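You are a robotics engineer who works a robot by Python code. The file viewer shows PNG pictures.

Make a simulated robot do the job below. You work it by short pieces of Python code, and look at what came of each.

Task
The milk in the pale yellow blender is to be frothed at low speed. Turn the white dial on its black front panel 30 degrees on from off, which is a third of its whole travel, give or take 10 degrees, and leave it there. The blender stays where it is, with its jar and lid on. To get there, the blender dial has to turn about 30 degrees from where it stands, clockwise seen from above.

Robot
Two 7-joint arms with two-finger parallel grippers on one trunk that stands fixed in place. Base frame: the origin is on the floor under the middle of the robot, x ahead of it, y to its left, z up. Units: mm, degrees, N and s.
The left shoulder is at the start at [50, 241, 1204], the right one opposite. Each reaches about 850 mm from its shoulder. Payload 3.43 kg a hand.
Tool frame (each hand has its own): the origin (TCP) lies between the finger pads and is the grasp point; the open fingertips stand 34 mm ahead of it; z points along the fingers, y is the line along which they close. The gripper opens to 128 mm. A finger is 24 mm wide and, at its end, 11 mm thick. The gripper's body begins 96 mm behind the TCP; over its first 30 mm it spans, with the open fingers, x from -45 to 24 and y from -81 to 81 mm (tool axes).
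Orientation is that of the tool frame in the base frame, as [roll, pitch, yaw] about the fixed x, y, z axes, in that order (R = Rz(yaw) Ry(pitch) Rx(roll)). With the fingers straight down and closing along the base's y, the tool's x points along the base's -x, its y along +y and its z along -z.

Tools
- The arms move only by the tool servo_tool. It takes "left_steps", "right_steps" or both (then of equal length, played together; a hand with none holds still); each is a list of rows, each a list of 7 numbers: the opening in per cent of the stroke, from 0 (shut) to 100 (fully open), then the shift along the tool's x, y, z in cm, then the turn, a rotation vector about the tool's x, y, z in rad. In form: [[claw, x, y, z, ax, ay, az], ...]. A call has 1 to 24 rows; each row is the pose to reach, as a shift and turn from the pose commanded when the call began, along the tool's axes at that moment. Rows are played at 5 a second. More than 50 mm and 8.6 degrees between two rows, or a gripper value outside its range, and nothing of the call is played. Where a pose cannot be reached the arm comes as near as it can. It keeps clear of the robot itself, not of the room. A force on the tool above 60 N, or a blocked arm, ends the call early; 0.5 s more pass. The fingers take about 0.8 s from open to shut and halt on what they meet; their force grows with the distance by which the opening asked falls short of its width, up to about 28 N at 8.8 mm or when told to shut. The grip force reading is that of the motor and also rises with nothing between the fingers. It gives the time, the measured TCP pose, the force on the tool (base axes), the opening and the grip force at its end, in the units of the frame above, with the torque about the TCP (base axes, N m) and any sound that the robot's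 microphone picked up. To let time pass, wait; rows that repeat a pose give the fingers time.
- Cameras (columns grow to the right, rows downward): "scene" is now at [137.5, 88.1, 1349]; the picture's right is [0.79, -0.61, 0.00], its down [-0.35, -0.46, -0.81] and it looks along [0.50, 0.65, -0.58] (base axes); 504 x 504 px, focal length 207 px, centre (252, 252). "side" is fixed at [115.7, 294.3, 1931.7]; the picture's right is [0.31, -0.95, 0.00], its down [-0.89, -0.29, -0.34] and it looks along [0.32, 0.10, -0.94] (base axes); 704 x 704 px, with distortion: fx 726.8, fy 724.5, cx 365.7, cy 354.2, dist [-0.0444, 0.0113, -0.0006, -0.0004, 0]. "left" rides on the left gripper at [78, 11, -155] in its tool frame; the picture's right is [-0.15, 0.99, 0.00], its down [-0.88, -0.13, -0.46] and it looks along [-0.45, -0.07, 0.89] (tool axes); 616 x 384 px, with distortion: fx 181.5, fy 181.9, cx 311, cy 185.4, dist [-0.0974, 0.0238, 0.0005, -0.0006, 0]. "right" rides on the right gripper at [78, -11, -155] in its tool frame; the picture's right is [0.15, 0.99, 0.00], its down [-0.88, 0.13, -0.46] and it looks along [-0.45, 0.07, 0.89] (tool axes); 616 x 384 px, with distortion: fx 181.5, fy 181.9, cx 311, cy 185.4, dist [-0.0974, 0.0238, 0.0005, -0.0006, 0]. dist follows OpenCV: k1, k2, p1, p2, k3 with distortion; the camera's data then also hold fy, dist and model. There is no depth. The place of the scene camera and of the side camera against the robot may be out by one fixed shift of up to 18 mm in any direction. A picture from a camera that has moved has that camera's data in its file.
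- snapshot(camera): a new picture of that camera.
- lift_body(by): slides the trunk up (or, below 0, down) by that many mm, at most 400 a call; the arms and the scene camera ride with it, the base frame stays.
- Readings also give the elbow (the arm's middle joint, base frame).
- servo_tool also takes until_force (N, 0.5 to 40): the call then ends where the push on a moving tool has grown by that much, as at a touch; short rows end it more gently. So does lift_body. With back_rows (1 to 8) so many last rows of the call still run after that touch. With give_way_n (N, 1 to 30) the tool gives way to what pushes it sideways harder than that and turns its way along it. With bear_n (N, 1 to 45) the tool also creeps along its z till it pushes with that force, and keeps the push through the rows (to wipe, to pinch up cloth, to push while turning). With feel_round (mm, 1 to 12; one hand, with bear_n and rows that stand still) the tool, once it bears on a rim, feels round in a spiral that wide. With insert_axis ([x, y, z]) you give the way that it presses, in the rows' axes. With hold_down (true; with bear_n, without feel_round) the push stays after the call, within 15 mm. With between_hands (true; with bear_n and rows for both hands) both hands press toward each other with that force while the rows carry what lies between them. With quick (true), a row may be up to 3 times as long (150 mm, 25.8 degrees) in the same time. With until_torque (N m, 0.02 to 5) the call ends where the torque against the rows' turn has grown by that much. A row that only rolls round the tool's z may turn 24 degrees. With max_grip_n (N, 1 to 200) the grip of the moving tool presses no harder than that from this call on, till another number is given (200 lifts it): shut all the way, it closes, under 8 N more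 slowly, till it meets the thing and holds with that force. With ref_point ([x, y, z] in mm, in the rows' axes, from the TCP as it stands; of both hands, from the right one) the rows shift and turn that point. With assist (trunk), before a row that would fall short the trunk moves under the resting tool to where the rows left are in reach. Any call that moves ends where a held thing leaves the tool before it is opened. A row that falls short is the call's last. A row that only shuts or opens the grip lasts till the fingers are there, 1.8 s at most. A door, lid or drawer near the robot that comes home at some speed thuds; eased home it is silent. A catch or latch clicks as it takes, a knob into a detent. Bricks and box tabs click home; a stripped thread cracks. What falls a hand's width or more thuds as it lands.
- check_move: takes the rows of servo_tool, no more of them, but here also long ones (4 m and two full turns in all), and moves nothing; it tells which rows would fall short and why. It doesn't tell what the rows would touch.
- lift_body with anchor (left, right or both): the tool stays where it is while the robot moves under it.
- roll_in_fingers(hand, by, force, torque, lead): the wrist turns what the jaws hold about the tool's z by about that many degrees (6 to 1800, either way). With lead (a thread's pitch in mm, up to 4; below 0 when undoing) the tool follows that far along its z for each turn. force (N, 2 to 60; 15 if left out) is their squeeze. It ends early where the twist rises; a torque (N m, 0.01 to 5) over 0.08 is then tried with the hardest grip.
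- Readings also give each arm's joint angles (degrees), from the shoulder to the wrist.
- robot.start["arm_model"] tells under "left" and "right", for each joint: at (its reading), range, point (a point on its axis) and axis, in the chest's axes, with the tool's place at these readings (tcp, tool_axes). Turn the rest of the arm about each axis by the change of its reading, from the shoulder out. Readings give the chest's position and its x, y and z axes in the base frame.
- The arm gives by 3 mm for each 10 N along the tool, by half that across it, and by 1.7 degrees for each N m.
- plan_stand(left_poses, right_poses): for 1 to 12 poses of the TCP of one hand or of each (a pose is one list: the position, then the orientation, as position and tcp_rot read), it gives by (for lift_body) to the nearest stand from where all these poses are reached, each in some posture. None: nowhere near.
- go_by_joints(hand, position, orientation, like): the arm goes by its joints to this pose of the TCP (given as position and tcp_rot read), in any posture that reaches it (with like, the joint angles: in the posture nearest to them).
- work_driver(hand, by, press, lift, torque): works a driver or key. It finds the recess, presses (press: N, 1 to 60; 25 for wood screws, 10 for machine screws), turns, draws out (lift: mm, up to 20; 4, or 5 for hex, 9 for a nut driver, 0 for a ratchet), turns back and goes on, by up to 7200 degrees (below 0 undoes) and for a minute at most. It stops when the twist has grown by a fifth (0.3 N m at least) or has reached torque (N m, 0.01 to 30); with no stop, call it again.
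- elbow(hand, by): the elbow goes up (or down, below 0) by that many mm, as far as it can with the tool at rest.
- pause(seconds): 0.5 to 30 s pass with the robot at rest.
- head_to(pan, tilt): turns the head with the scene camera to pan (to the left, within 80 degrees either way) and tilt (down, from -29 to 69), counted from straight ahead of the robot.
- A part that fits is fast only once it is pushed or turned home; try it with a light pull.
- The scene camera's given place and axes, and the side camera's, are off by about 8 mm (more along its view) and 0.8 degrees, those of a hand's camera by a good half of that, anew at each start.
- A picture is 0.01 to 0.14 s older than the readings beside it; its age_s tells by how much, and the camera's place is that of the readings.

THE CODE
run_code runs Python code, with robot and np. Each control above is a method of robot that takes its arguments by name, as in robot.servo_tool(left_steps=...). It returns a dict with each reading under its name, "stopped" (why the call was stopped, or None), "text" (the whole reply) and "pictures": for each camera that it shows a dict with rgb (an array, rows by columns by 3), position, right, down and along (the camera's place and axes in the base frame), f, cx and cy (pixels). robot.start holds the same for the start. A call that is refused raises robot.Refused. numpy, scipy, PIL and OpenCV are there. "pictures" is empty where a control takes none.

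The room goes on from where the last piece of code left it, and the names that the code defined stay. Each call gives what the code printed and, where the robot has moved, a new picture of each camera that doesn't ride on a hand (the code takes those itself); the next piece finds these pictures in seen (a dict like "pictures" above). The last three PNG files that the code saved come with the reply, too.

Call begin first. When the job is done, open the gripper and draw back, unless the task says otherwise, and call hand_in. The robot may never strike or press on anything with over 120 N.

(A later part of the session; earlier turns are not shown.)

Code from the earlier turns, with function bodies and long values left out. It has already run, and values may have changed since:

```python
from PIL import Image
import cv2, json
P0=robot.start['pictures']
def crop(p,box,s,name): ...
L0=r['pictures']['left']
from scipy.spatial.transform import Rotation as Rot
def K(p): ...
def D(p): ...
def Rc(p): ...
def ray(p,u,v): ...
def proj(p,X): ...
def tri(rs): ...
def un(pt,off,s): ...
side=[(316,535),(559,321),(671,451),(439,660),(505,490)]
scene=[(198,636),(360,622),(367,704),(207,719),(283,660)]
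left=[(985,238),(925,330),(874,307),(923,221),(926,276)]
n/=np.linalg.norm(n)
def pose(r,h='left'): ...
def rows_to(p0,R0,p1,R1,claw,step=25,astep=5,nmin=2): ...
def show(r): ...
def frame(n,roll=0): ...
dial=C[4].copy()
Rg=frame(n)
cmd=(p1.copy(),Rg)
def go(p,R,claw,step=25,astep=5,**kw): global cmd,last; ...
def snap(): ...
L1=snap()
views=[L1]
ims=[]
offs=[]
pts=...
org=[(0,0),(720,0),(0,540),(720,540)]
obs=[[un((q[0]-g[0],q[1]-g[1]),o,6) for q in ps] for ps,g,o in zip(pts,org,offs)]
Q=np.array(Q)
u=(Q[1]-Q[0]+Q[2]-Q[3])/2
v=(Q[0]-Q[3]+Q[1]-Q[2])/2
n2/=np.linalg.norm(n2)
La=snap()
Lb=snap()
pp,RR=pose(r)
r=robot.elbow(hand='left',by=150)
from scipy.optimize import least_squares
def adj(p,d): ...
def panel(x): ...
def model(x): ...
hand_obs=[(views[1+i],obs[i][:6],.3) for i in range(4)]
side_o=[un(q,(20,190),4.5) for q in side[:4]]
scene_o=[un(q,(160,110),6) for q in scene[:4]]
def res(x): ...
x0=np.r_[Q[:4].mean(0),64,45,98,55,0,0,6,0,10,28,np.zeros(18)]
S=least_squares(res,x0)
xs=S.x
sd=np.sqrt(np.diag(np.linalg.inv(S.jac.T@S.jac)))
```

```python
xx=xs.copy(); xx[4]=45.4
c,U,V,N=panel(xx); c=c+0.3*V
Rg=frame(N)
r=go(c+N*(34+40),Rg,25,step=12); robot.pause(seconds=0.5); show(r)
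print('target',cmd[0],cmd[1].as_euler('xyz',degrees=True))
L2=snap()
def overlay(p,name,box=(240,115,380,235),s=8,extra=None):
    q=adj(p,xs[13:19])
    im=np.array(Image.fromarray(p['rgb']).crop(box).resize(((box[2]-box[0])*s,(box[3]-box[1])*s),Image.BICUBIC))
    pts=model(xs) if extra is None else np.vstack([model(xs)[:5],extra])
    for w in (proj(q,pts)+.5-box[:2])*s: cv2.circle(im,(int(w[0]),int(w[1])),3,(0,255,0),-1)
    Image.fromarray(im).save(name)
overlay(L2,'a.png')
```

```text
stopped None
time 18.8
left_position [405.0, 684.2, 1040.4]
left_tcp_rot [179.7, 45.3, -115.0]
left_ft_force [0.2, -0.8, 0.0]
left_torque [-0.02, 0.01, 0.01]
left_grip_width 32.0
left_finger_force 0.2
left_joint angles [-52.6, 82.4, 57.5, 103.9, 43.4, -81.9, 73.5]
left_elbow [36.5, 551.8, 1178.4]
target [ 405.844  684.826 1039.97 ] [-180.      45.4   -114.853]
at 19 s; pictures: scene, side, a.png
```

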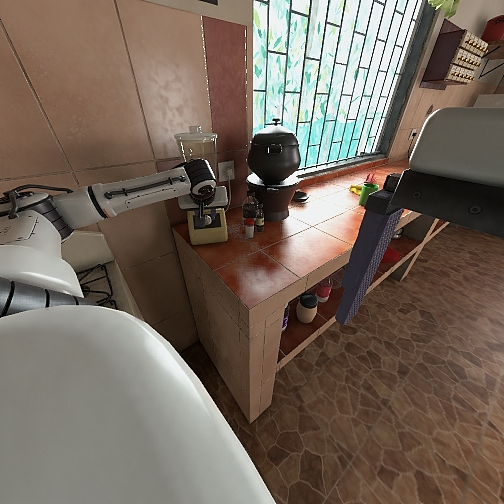

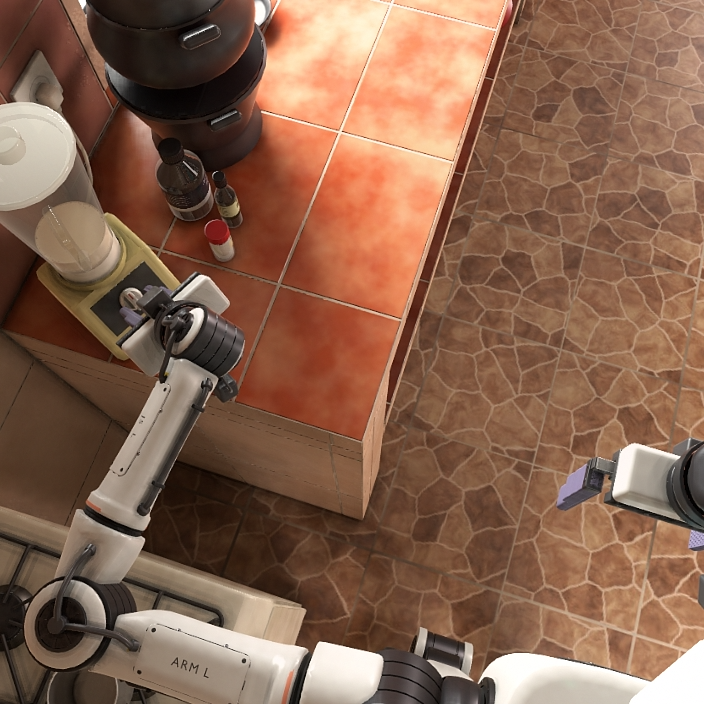

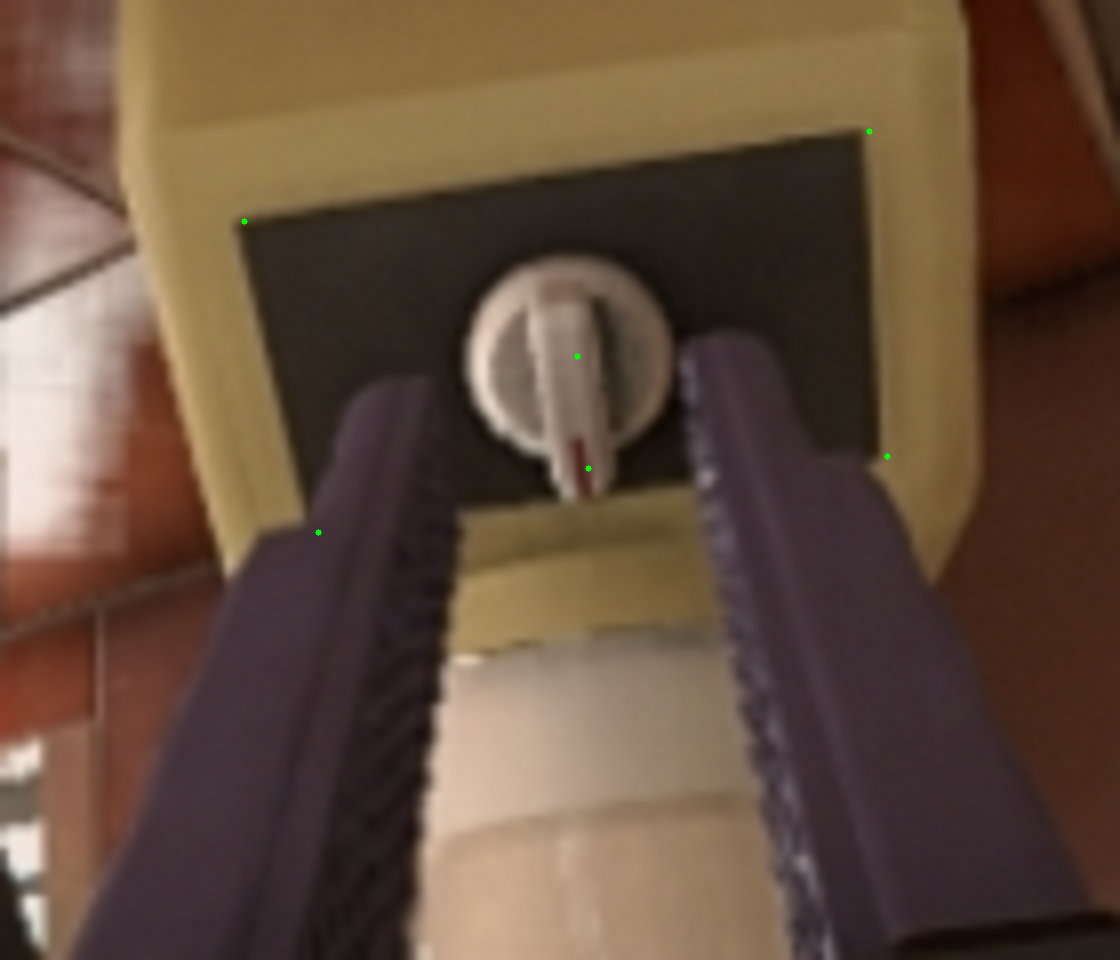

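```python
c=c+Rg.apply((0,-0.7,0))
r=go(c+N*(34+15),Rg,25,step=4,until_force=4); show(r)
r=robot.pause(seconds=0.5); print(r['left_ft_force'],r['left_torque'])
pp_,RR_=pose(r); print('tcp in panel axes',(pp_-c)@np.array([U,V,N]).T)
L3=snap(); overlay(L3,'a.png')
```

```text
stopped None
time 21.2
left_position [413.2, 701.3, 1024.4]
left_tcp_rot [179.6, 45.3, -115.0]
left_ft_force [0.6, -1.0, -0.4]
left_torque [-0.01, 0.02, -0.03]
left_grip_width 32.0
left_finger_force 0.0
left_joint angles [-53.4, 83.6, 54.7, 99.4, 43.4, -76.8, 73.7]
left_elbow [44.7, 548.3, 1185.6]
[-0.2, -0.7, 0.5] [0.02, 0.0, 0.0]
tcp in panel axes [-0.907  1.731 50.498]
at 22 s; pictures: scene, side, a.png
```

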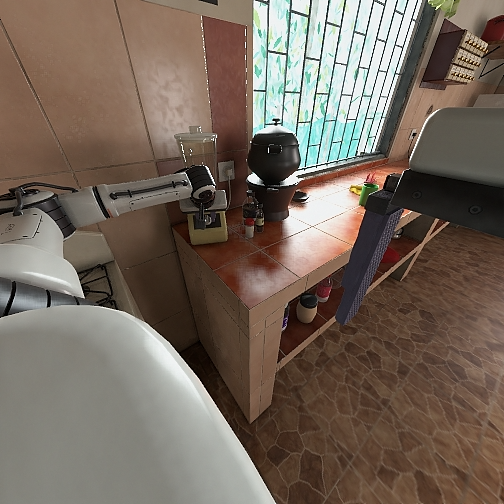

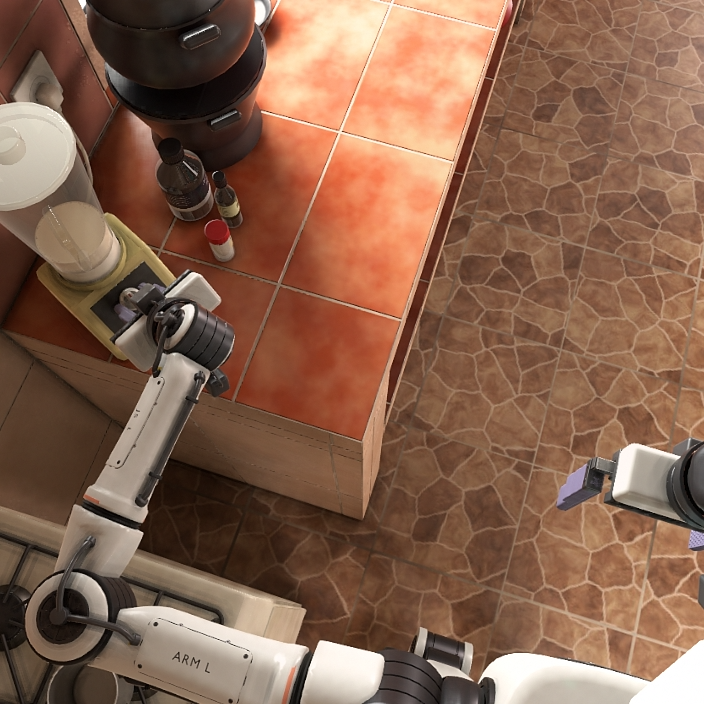

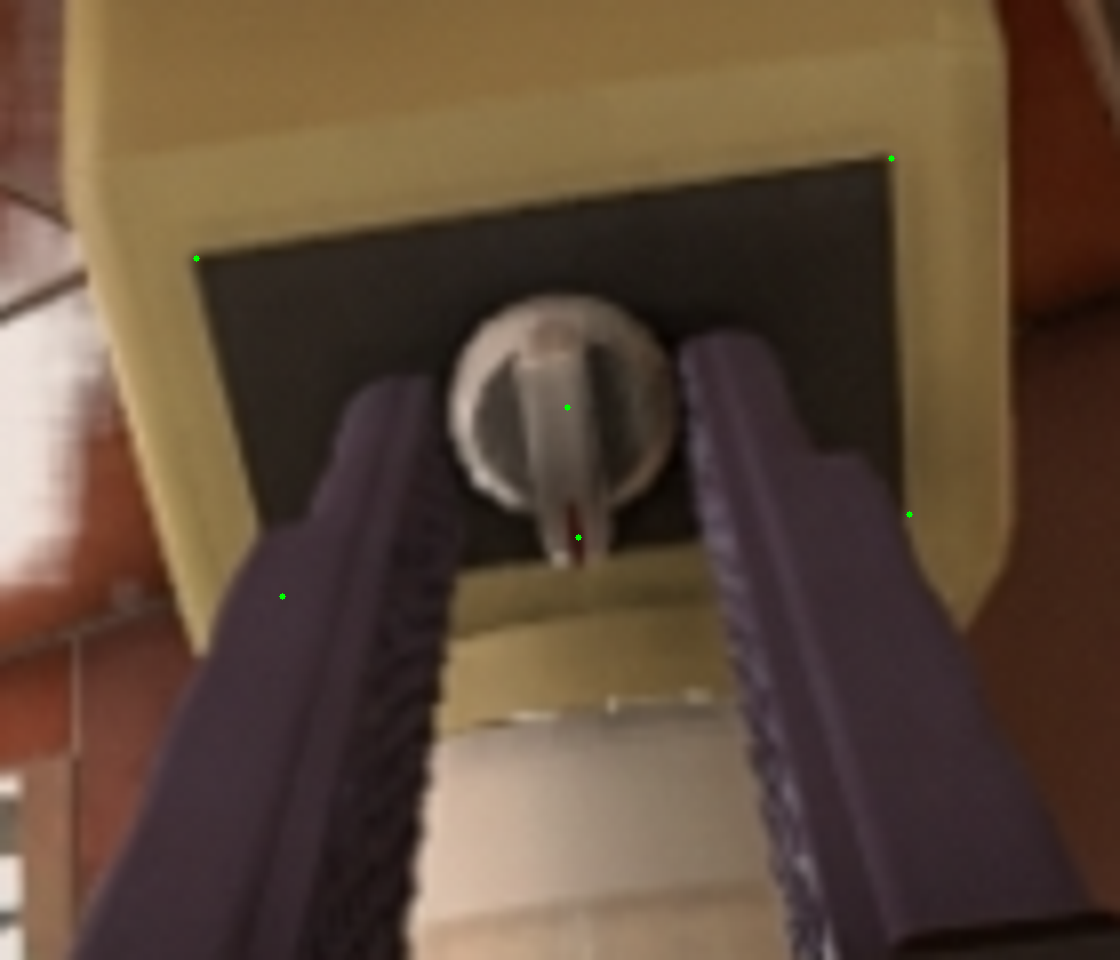

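```python
def rel(r):
    p,R=pose(r); return (p-c)@np.array([U,V,N]).T, np.degrees((Rg.inv()*R).as_rotvec())
r=go(cmd[0]+0.4*U-1.3*V-2*N,Rg,25,step=2,until_force=4); print(r['stopped'],rel(r))
r=robot.servo_tool(left_steps=[[14,0,0,0,0,0,0]]*2); print(r['left_grip_width'],r['left_ft_force'])
r=robot.servo_tool(left_steps=[[0,0,0,0,0,0,0]]*6,max_grip_n=15); show(r); print(rel(r))
L4=snap(); overlay(L4,'a.png')
```

```text
None (array([-0.803,  0.009, 48.113]), array([-0.195,  0.1  ,  0.104]))
17.9 [0.6, 0.0, 0.6]
stopped None
time 25.6
left_position [414.5, 702.6, 1020.8]
left_tcp_rot [179.7, 45.3, -115.0]
left_ft_force [0.0, -0.1, -0.4]
left_torque [0.03, -0.03, 0.02]
left_grip_width 8.9
left_finger_force 14.5
left_joint angles [-49.6, 83.4, 51.3, 99.1, 43.2, -76.9, 73.3]
left_elbow [43.1, 552.5, 1180.1]
(array([-0.315,  0.229, 46.466]), array([-0.195,  0.1  ,  0.104]))
at 26 s; pictures: scene, side, a.png
```

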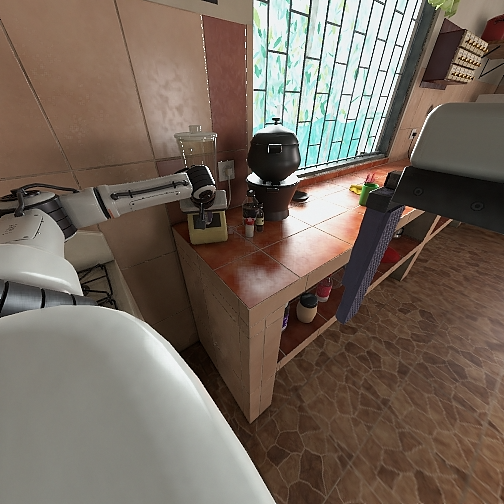

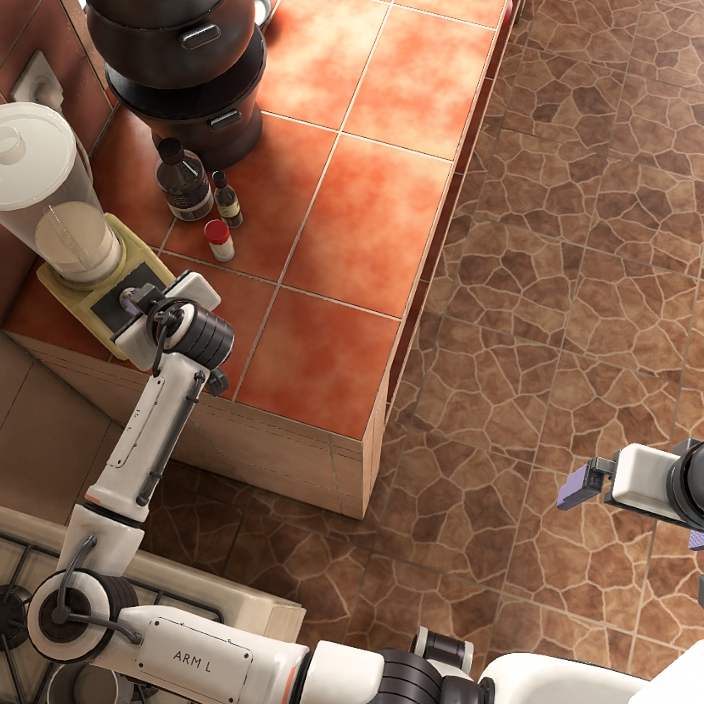

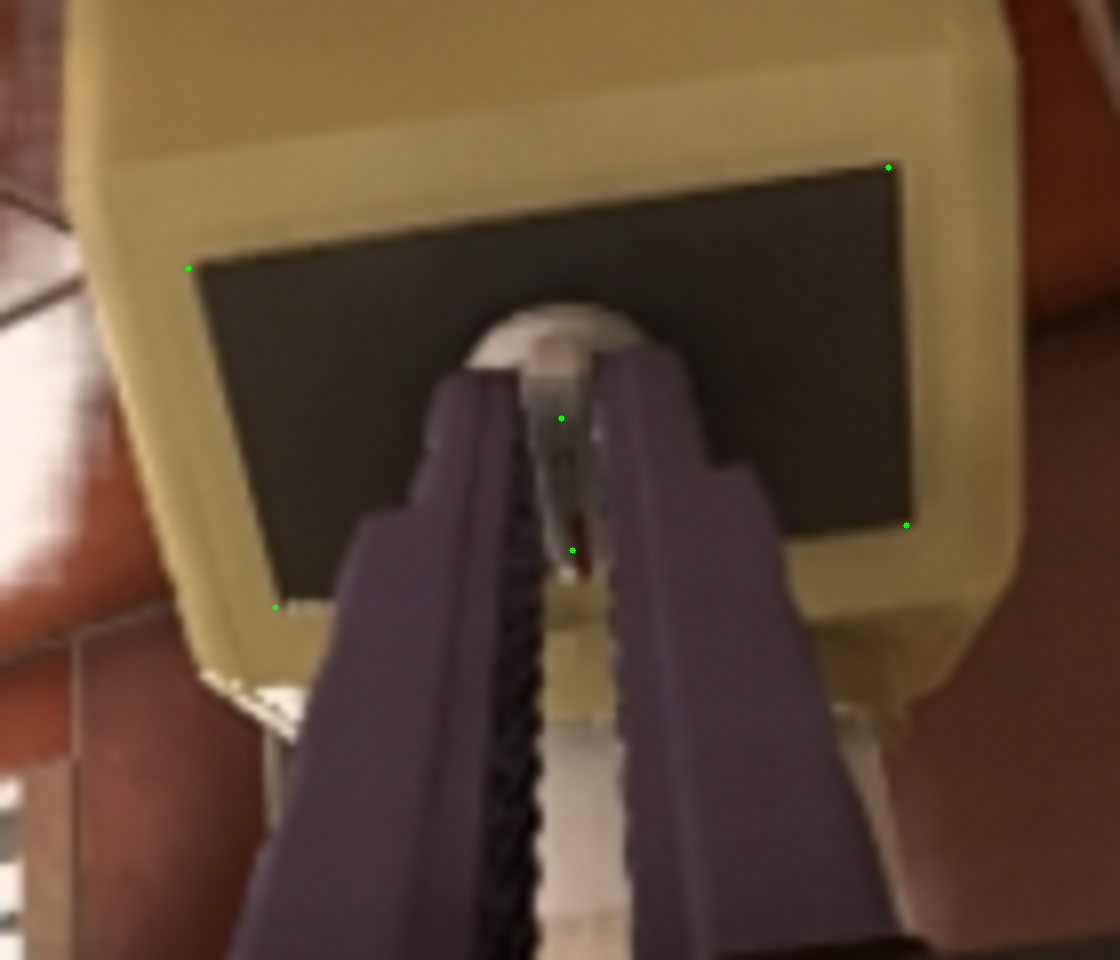

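```python
r=go(cmd[0],frame(N,15),0,astep=1.5,until_torque=0.6); print(r['text']); print(rel(r))
L5=snap(); overlay(L5,'a.png')
```

```text
time: 28.1
left_position: [414.3, 702.6, 1020.7]
left_tcp_rot: [165.5, 43.6, -135.2]
left_ft_force: [-0.7, 3.3, 2.0]
left_torque: [0.06, -0.06, -0.03]
left_grip_width: 8.9
left_finger_force: 14.0
left_joint angles: [-49.8, 83.5, 51.2, 99.3, 42.7, -77.0, 59.3]
left_elbow: [43.1, 552.5, 1180.1]
right_position: [298.5, 59.3, 1195.0]
right_tcp_rot: [179.9, 0.1, -179.9]
right_ft_force: [-0.8, 0.2, 0.3]
right_torque: [-0.05, -0.01, -0.02]
right_grip_width: 128.2
right_finger_force: 0.1
right_joint angles: [118.4, 1.6, -74.6, 91.8, -60.3, 103.3, -82.4]
right_elbow: [322.1, -231.3, 1353.7]
left joints allow a turn about the tool's z of: [230.0, -360.0]
trunk travel left (down, up): [-375.0, 26.0]
chest position: [-0.1, -0.8, 1200.5]
chest axes: [[1.0, 0.0, 0.0002], [0.0, 1.0, -0.0001], [-0.0002, 0.0001, 1.0]]
head pan, tilt: [52.5, 35.5]
(array([-0.497,  0.099, 46.456]), array([-0.159, -0.065, 14.584]))
at 28 s; pictures: scene, side, a.png
```

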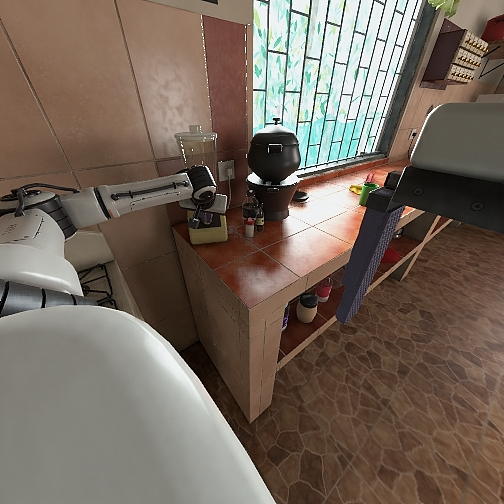

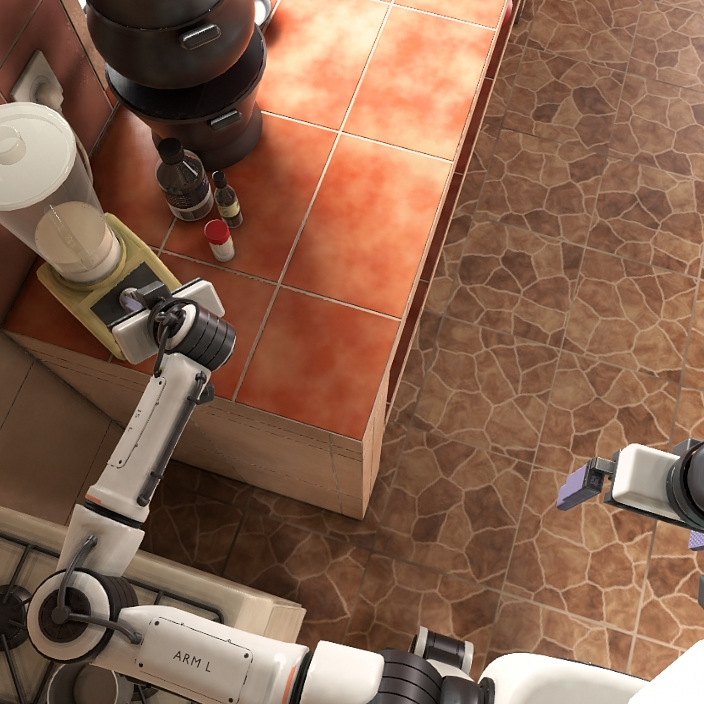

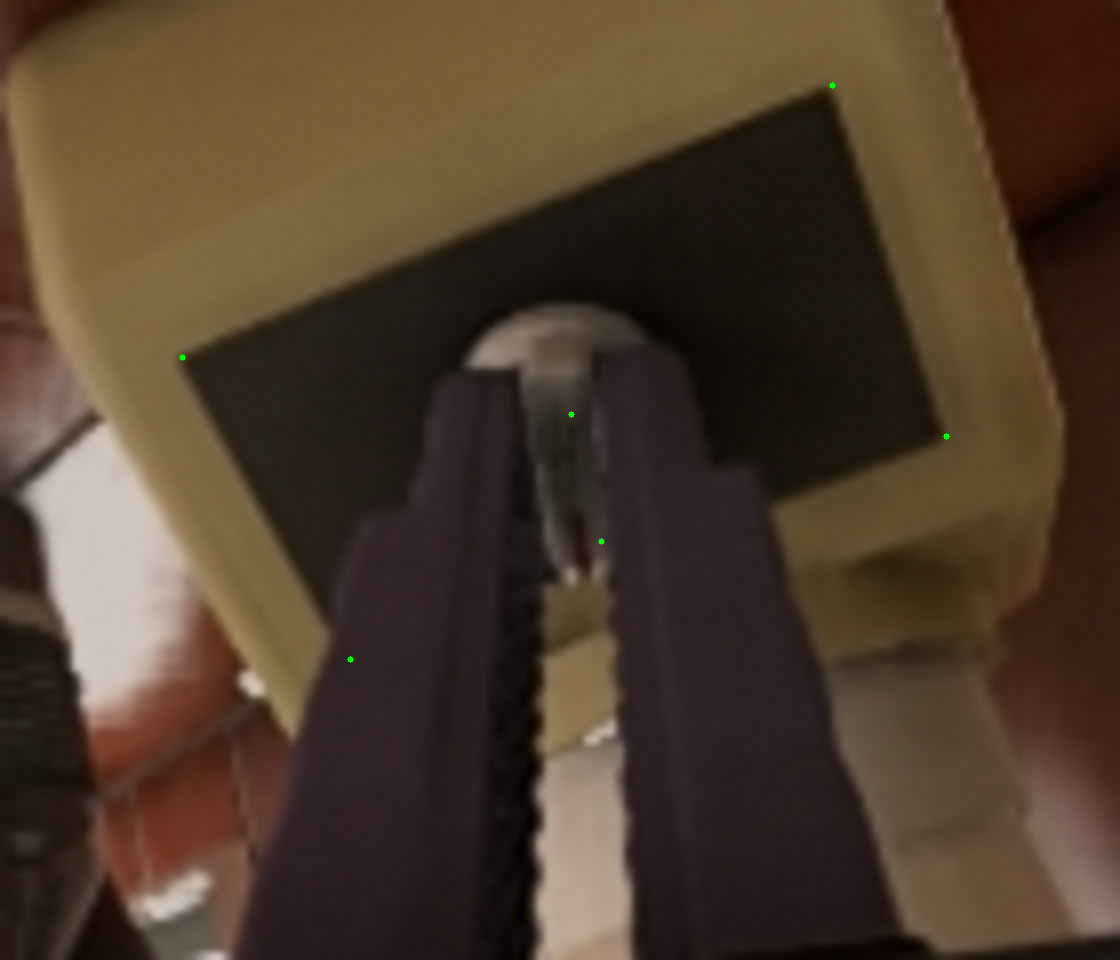

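```python
r=go(cmd[0],frame(N,30.5),0,astep=1.5,until_torque=0.6); print(r['text']); print(rel(r))
r=robot.pause(seconds=0.5); print([ (k,v) for k,v in r.items() if 'sound' in k or 'left_ft' in k or 'left_torque' in k])
L6=snap(); overlay(L6,'a.png')
```

```text
time: 30.5
left_position: [414.1, 702.7, 1020.8]
left_tcp_rot: [152.7, 38.1, -154.5]
left_ft_force: [-0.9, 4.6, 1.8]
left_torque: [0.05, -0.1, -0.01]
left_grip_width: 8.9
left_finger_force: 14.2
left_joint angles: [-50.0, 83.4, 51.5, 99.3, 42.7, -76.9, 43.6]
left_elbow: [43.1, 552.5, 1180.1]
right_position: [298.4, 59.4, 1195.1]
right_tcp_rot: [-180.0, 0.1, -179.9]
right_ft_force: [0.6, -0.1, -1.0]
right_torque: [0.01, -0.03, -0.01]
right_grip_width: 128.2
right_finger_force: 0.1
right_joint angles: [118.4, 1.6, -74.6, 91.8, -60.3, 103.3, -82.4]
right_elbow: [322.1, -231.3, 1353.7]
left joints allow a turn about the tool's z of: [210.0, -130.0]
trunk travel left (down, up): [-375.0, 26.0]
chest position: [-0.2, -0.7, 1200.5]
chest axes: [[1.0, 0.0, 0.0003], [0.0, 1.0, -0.0002], [-0.0003, 0.0002, 1.0]]
head pan, tilt: [52.5, 35.5]
(array([-0.72 ,  0.175, 46.521]), array([-0.245, -0.175, 30.14 ]))
[('left_ft_force', [-0.6, 3.4, 2.9]), ('left_torque', [0.08, -0.1, -0.05])]
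at 31 s; pictures: scene, side, a.png
```

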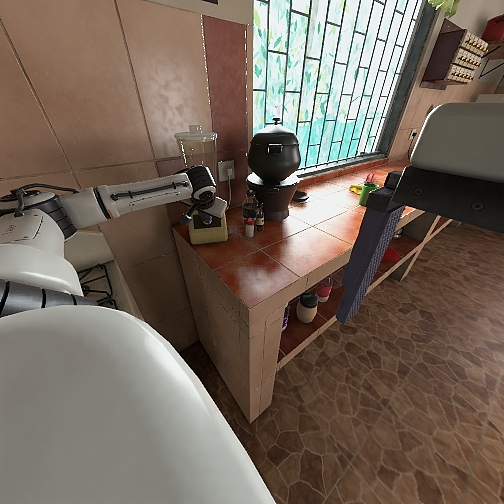

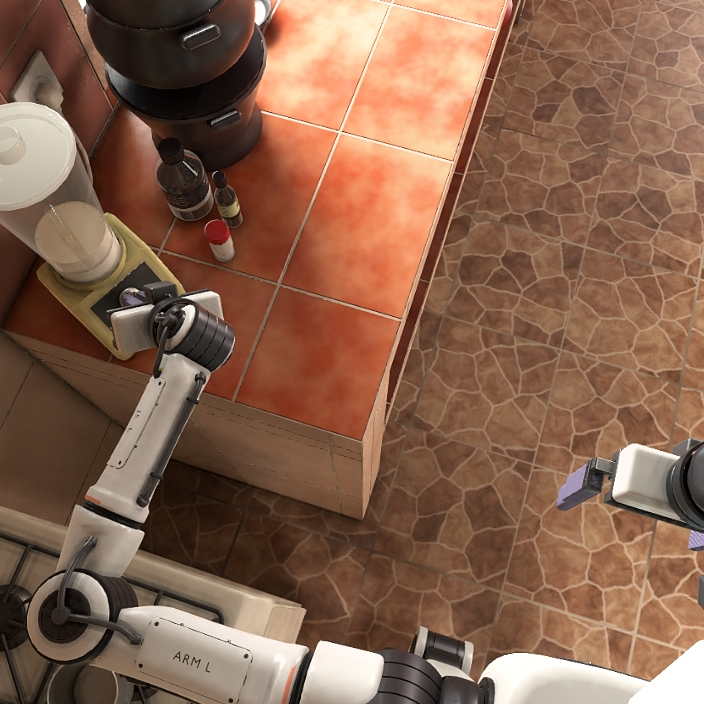

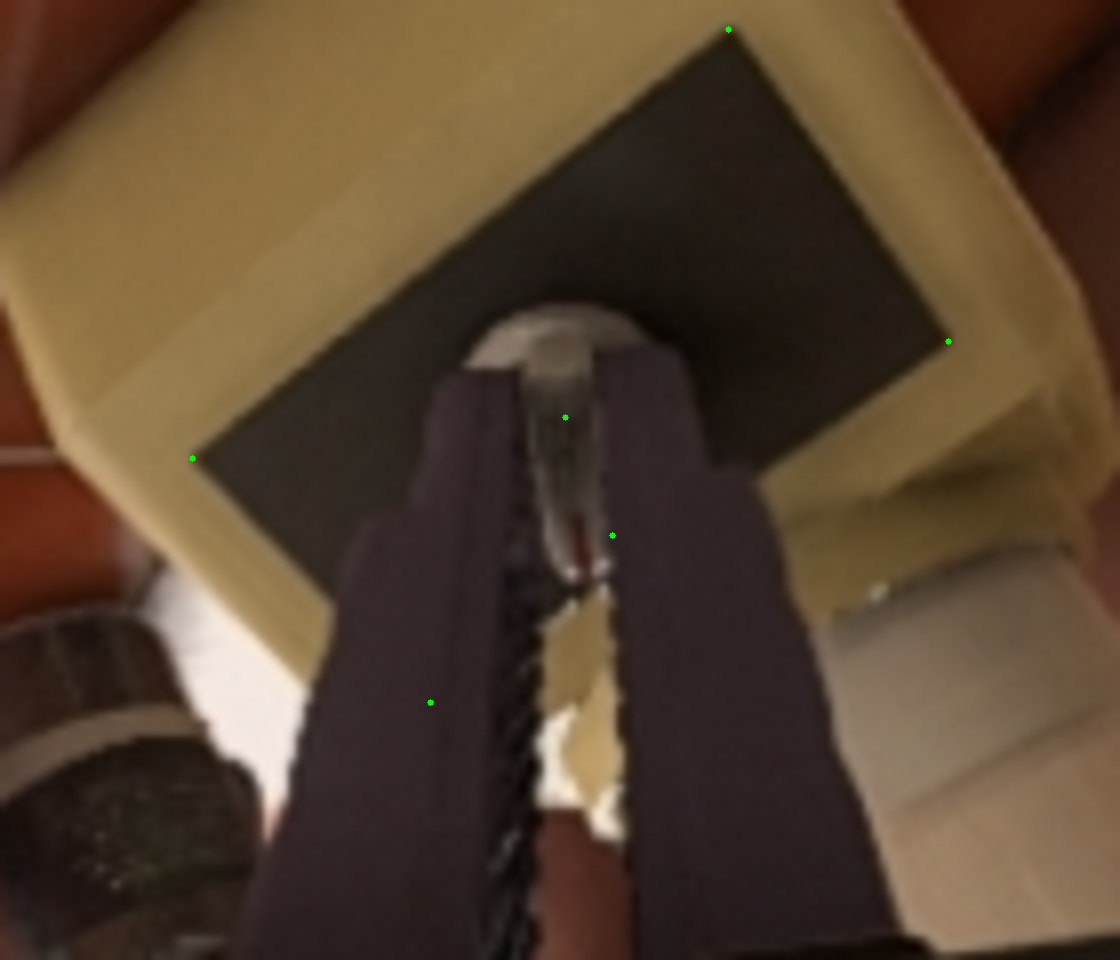

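```python
r=robot.servo_tool(left_steps=[[25,0,0,0,0,0,0]]*5); print(r['left_grip_width'],r['left_ft_force'],r['stopped'])
assert r['left_grip_width']>25
r=go(c+N*(34+60),cmd[1],25,step=8); print(r['stopped'],rel(r))
r=go(c+N*(34+60)+V*25,Rg,70,step=10); show(r)
r=robot.pause(seconds=2); print(r['text'][-300:])
L7=snap()
def rect(p,h=29,half=55,s=6,d=None):
    q=adj(p,xs[13:19] if d is None else d)
    g=np.arange(-half*s,half*s)/s; A,B=np.meshgrid(g,-g)
    X=c+A[...,None]*U+B[...,None]*V+h*N
    w=proj(q,X.reshape(-1,3)).reshape(A.shape+(2,)).astype(np.float32)
    return cv2.remap(p['rgb'],w[...,0],w[...,1],cv2.INTER_CUBIC)
a=rect(views[4]); b=rect(L7)
def line(im,ang):
    im=im.copy(); m=im.shape[0]//2; d=np.array([np.sin(np.radians(ang)),-np.cos(np.radians(ang))])
    for sg in (1,-1): cv2.line(im,tuple((m+sg*d*125).astype(int).tolist()),tuple((m+sg*d*300).astype(int).tolist()),(0,255,0),1)
    return im
Image.fromarray(np.hstack([line(a,0),line(b,30)])).save('a.png')
```

```text
31.7 [-0.7, 0.7, -0.2] None
None (array([-0.61 ,  0.797, 96.592]), array([-0.171, -0.062, 30.185]))
stopped None
time 38.7
left_position [407.5, 686.5, 1073.1]
left_tcp_rot [-179.9, 45.5, -114.8]
left_ft_force [-0.3, 0.7, 0.6]
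left_torque [0.01, -0.01, 0.02]
left_grip_width 89.8
left_finger_force 0.1
left_joint angles [-42.1, 83.0, 53.6, 102.6, 44.4, -86.4, 69.0]
left_elbow [44.2, 554.1, 1175.8]
ight_finger_force: 0.2
right_joint angles: [118.4, 1.6, -74.6, 91.8, -60.3, 103.3, -82.4]
right_elbow: [322.1, -231.3, 1353.7]
trunk travel left (down, up): [-372.0, 29.0]
chest position: [0.1, -0.9, 1200.5]
chest axes: [[1.0, 0.0, 0.0], [0.0, 1.0, 0.0], [0.0, 0.0, 1.0]]
head pan, tilt: [52.5, 35.5]
at 41 s; pictures: scene, side, a.png
```

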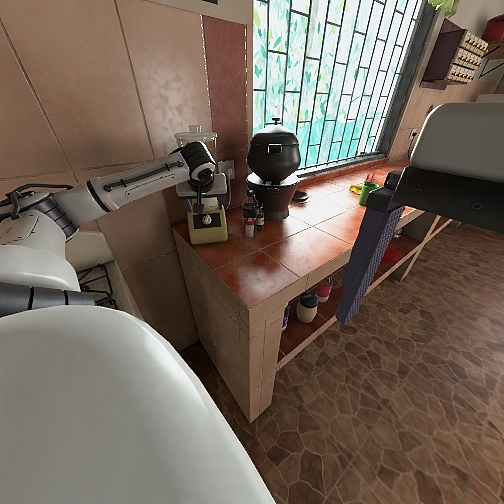

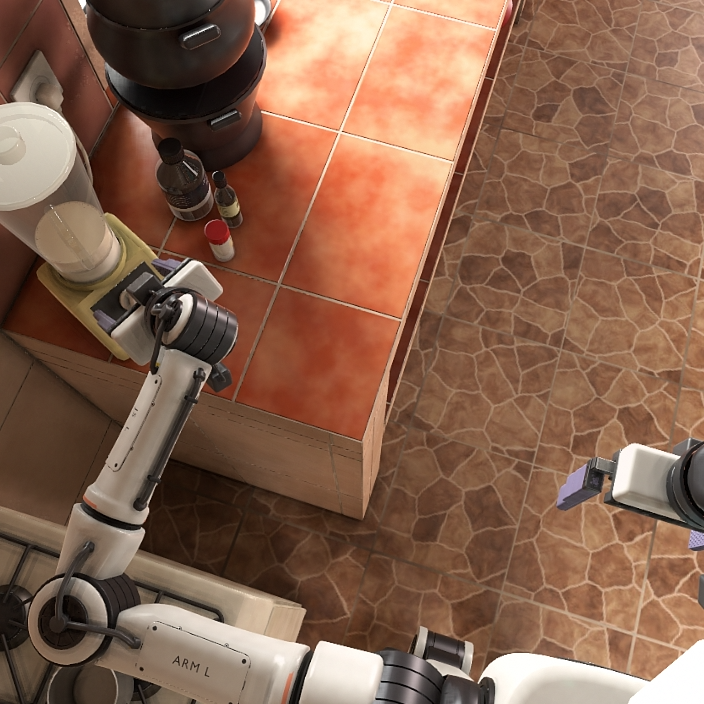

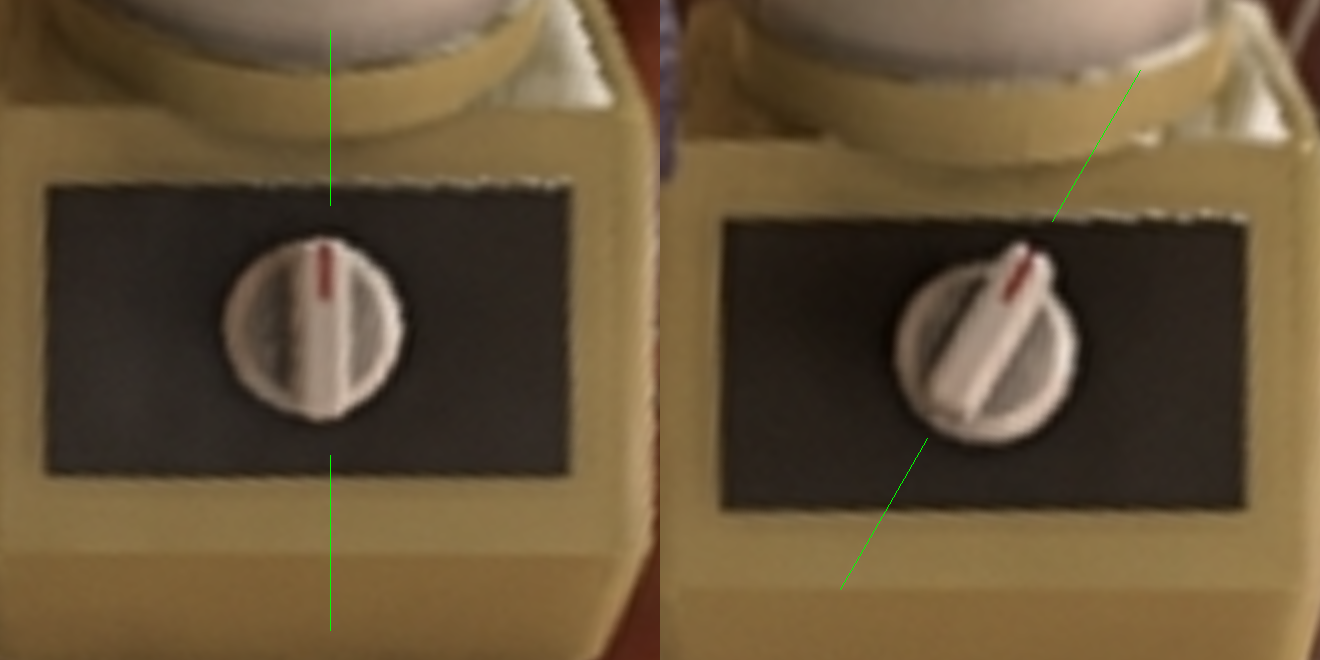

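```python
r=go(cmd[0]+N*60,Rg,100); print(r['stopped'])
tp=np.array([385,490,1170.])
rw=rows_to(cmd[0],cmd[1],tp,Rot.from_euler('xyz',[180,20,-145],degrees=True),100)
print(robot.check_move(left_steps=rw)['text'])
r=go(tp,Rot.from_euler('xyz',[180,20,-145],degrees=True),100); show(r)
robot.pause(seconds=3)
Sd=robot.snapshot(camera='side')['pictures']['side']
f=lambda p: np.array(Image.fromarray(p['rgb']).crop((0,90,260,380)).resize((780,870),Image.BICUBIC))
Image.fromarray(np.hstack([f(P0['side']),f(Sd)])).save('a.png')
Image.fromarray(np.hstack([line(rect(P0['side'],d=xs[19:25]),0),line(rect(Sd,d=xs[19:25]),30)])).save('b.png')
```

```text
None
every row is in reach
stopped None
time 46.1
left_position [385.1, 488.5, 1169.9]
left_tcp_rot [180.0, 20.0, -144.8]
left_ft_force [-0.1, -0.2, 0.2]
left_torque [-0.02, -0.02, -0.02]
left_grip_width 127.8
left_finger_force 0.1
left_joint angles [-27.8, 96.2, 61.2, 108.9, 88.9, -108.8, 55.5]
left_elbow [80.9, 544.5, 1242.7]
at 49 s; pictures: scene, side, a.png, b.png
```

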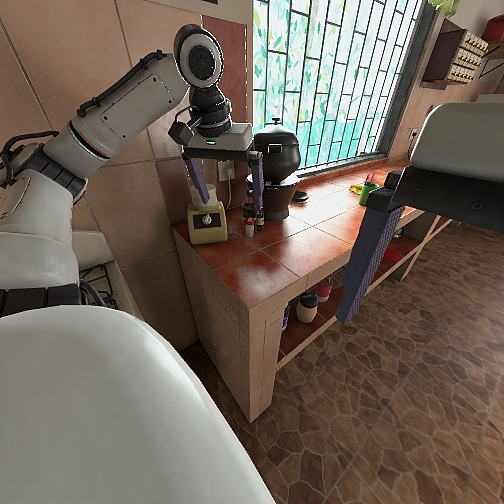

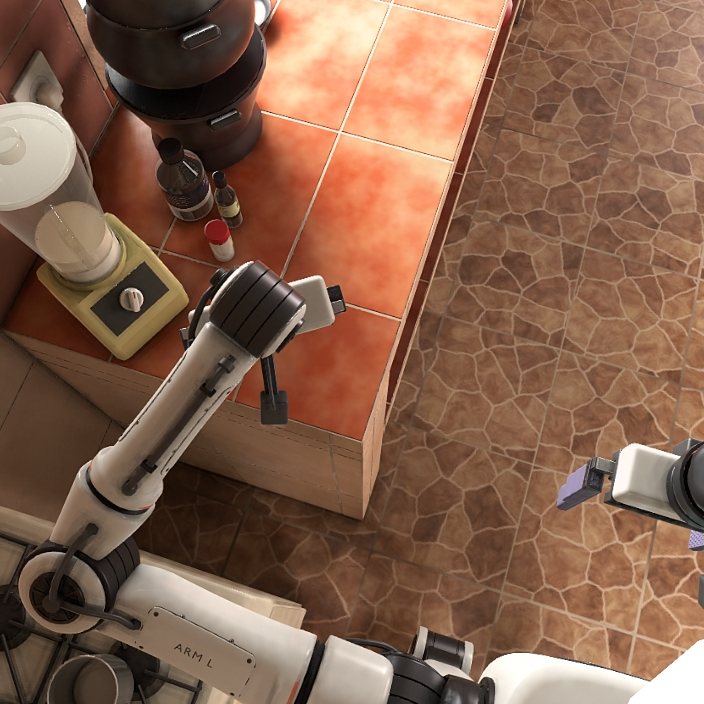

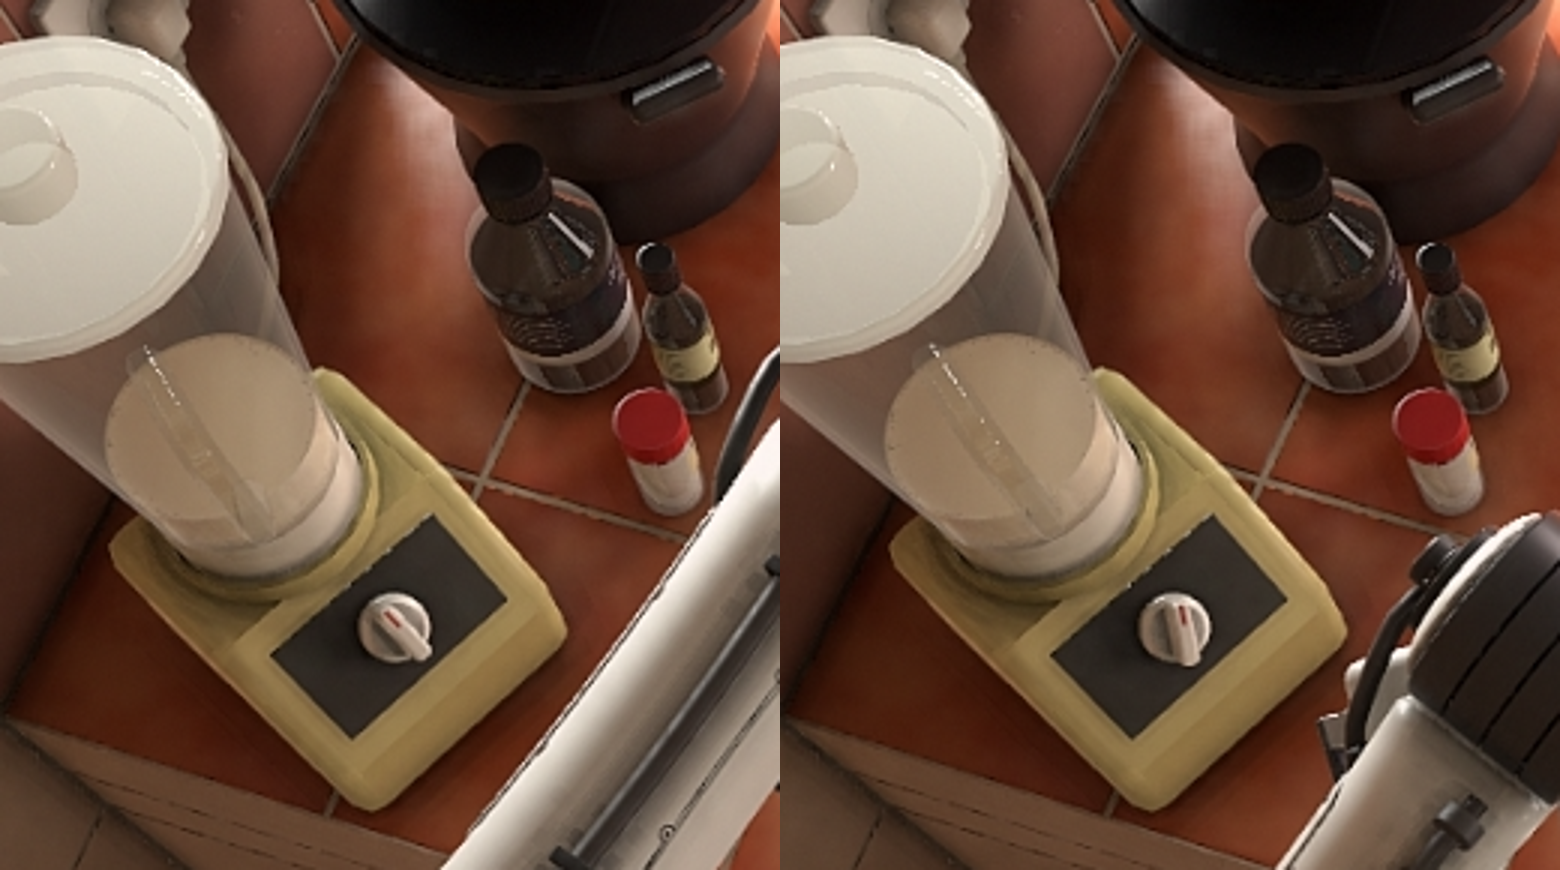

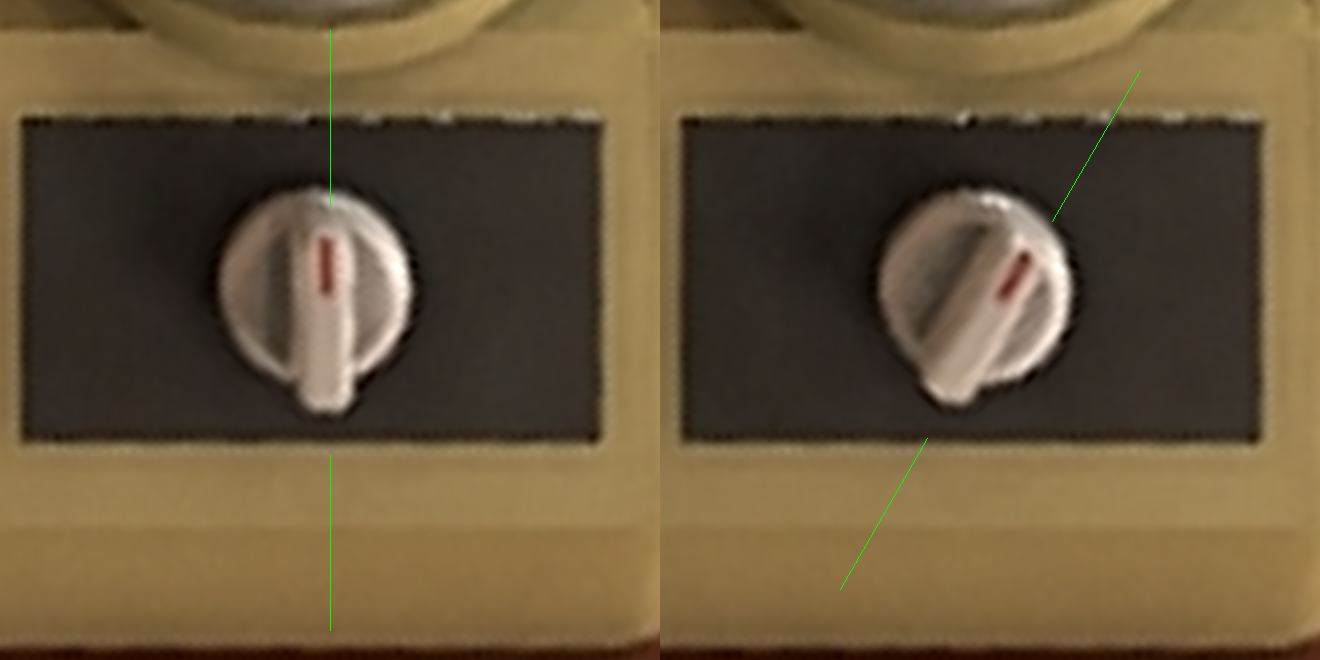

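Request:
hand_in()

```text
Handed in.
```

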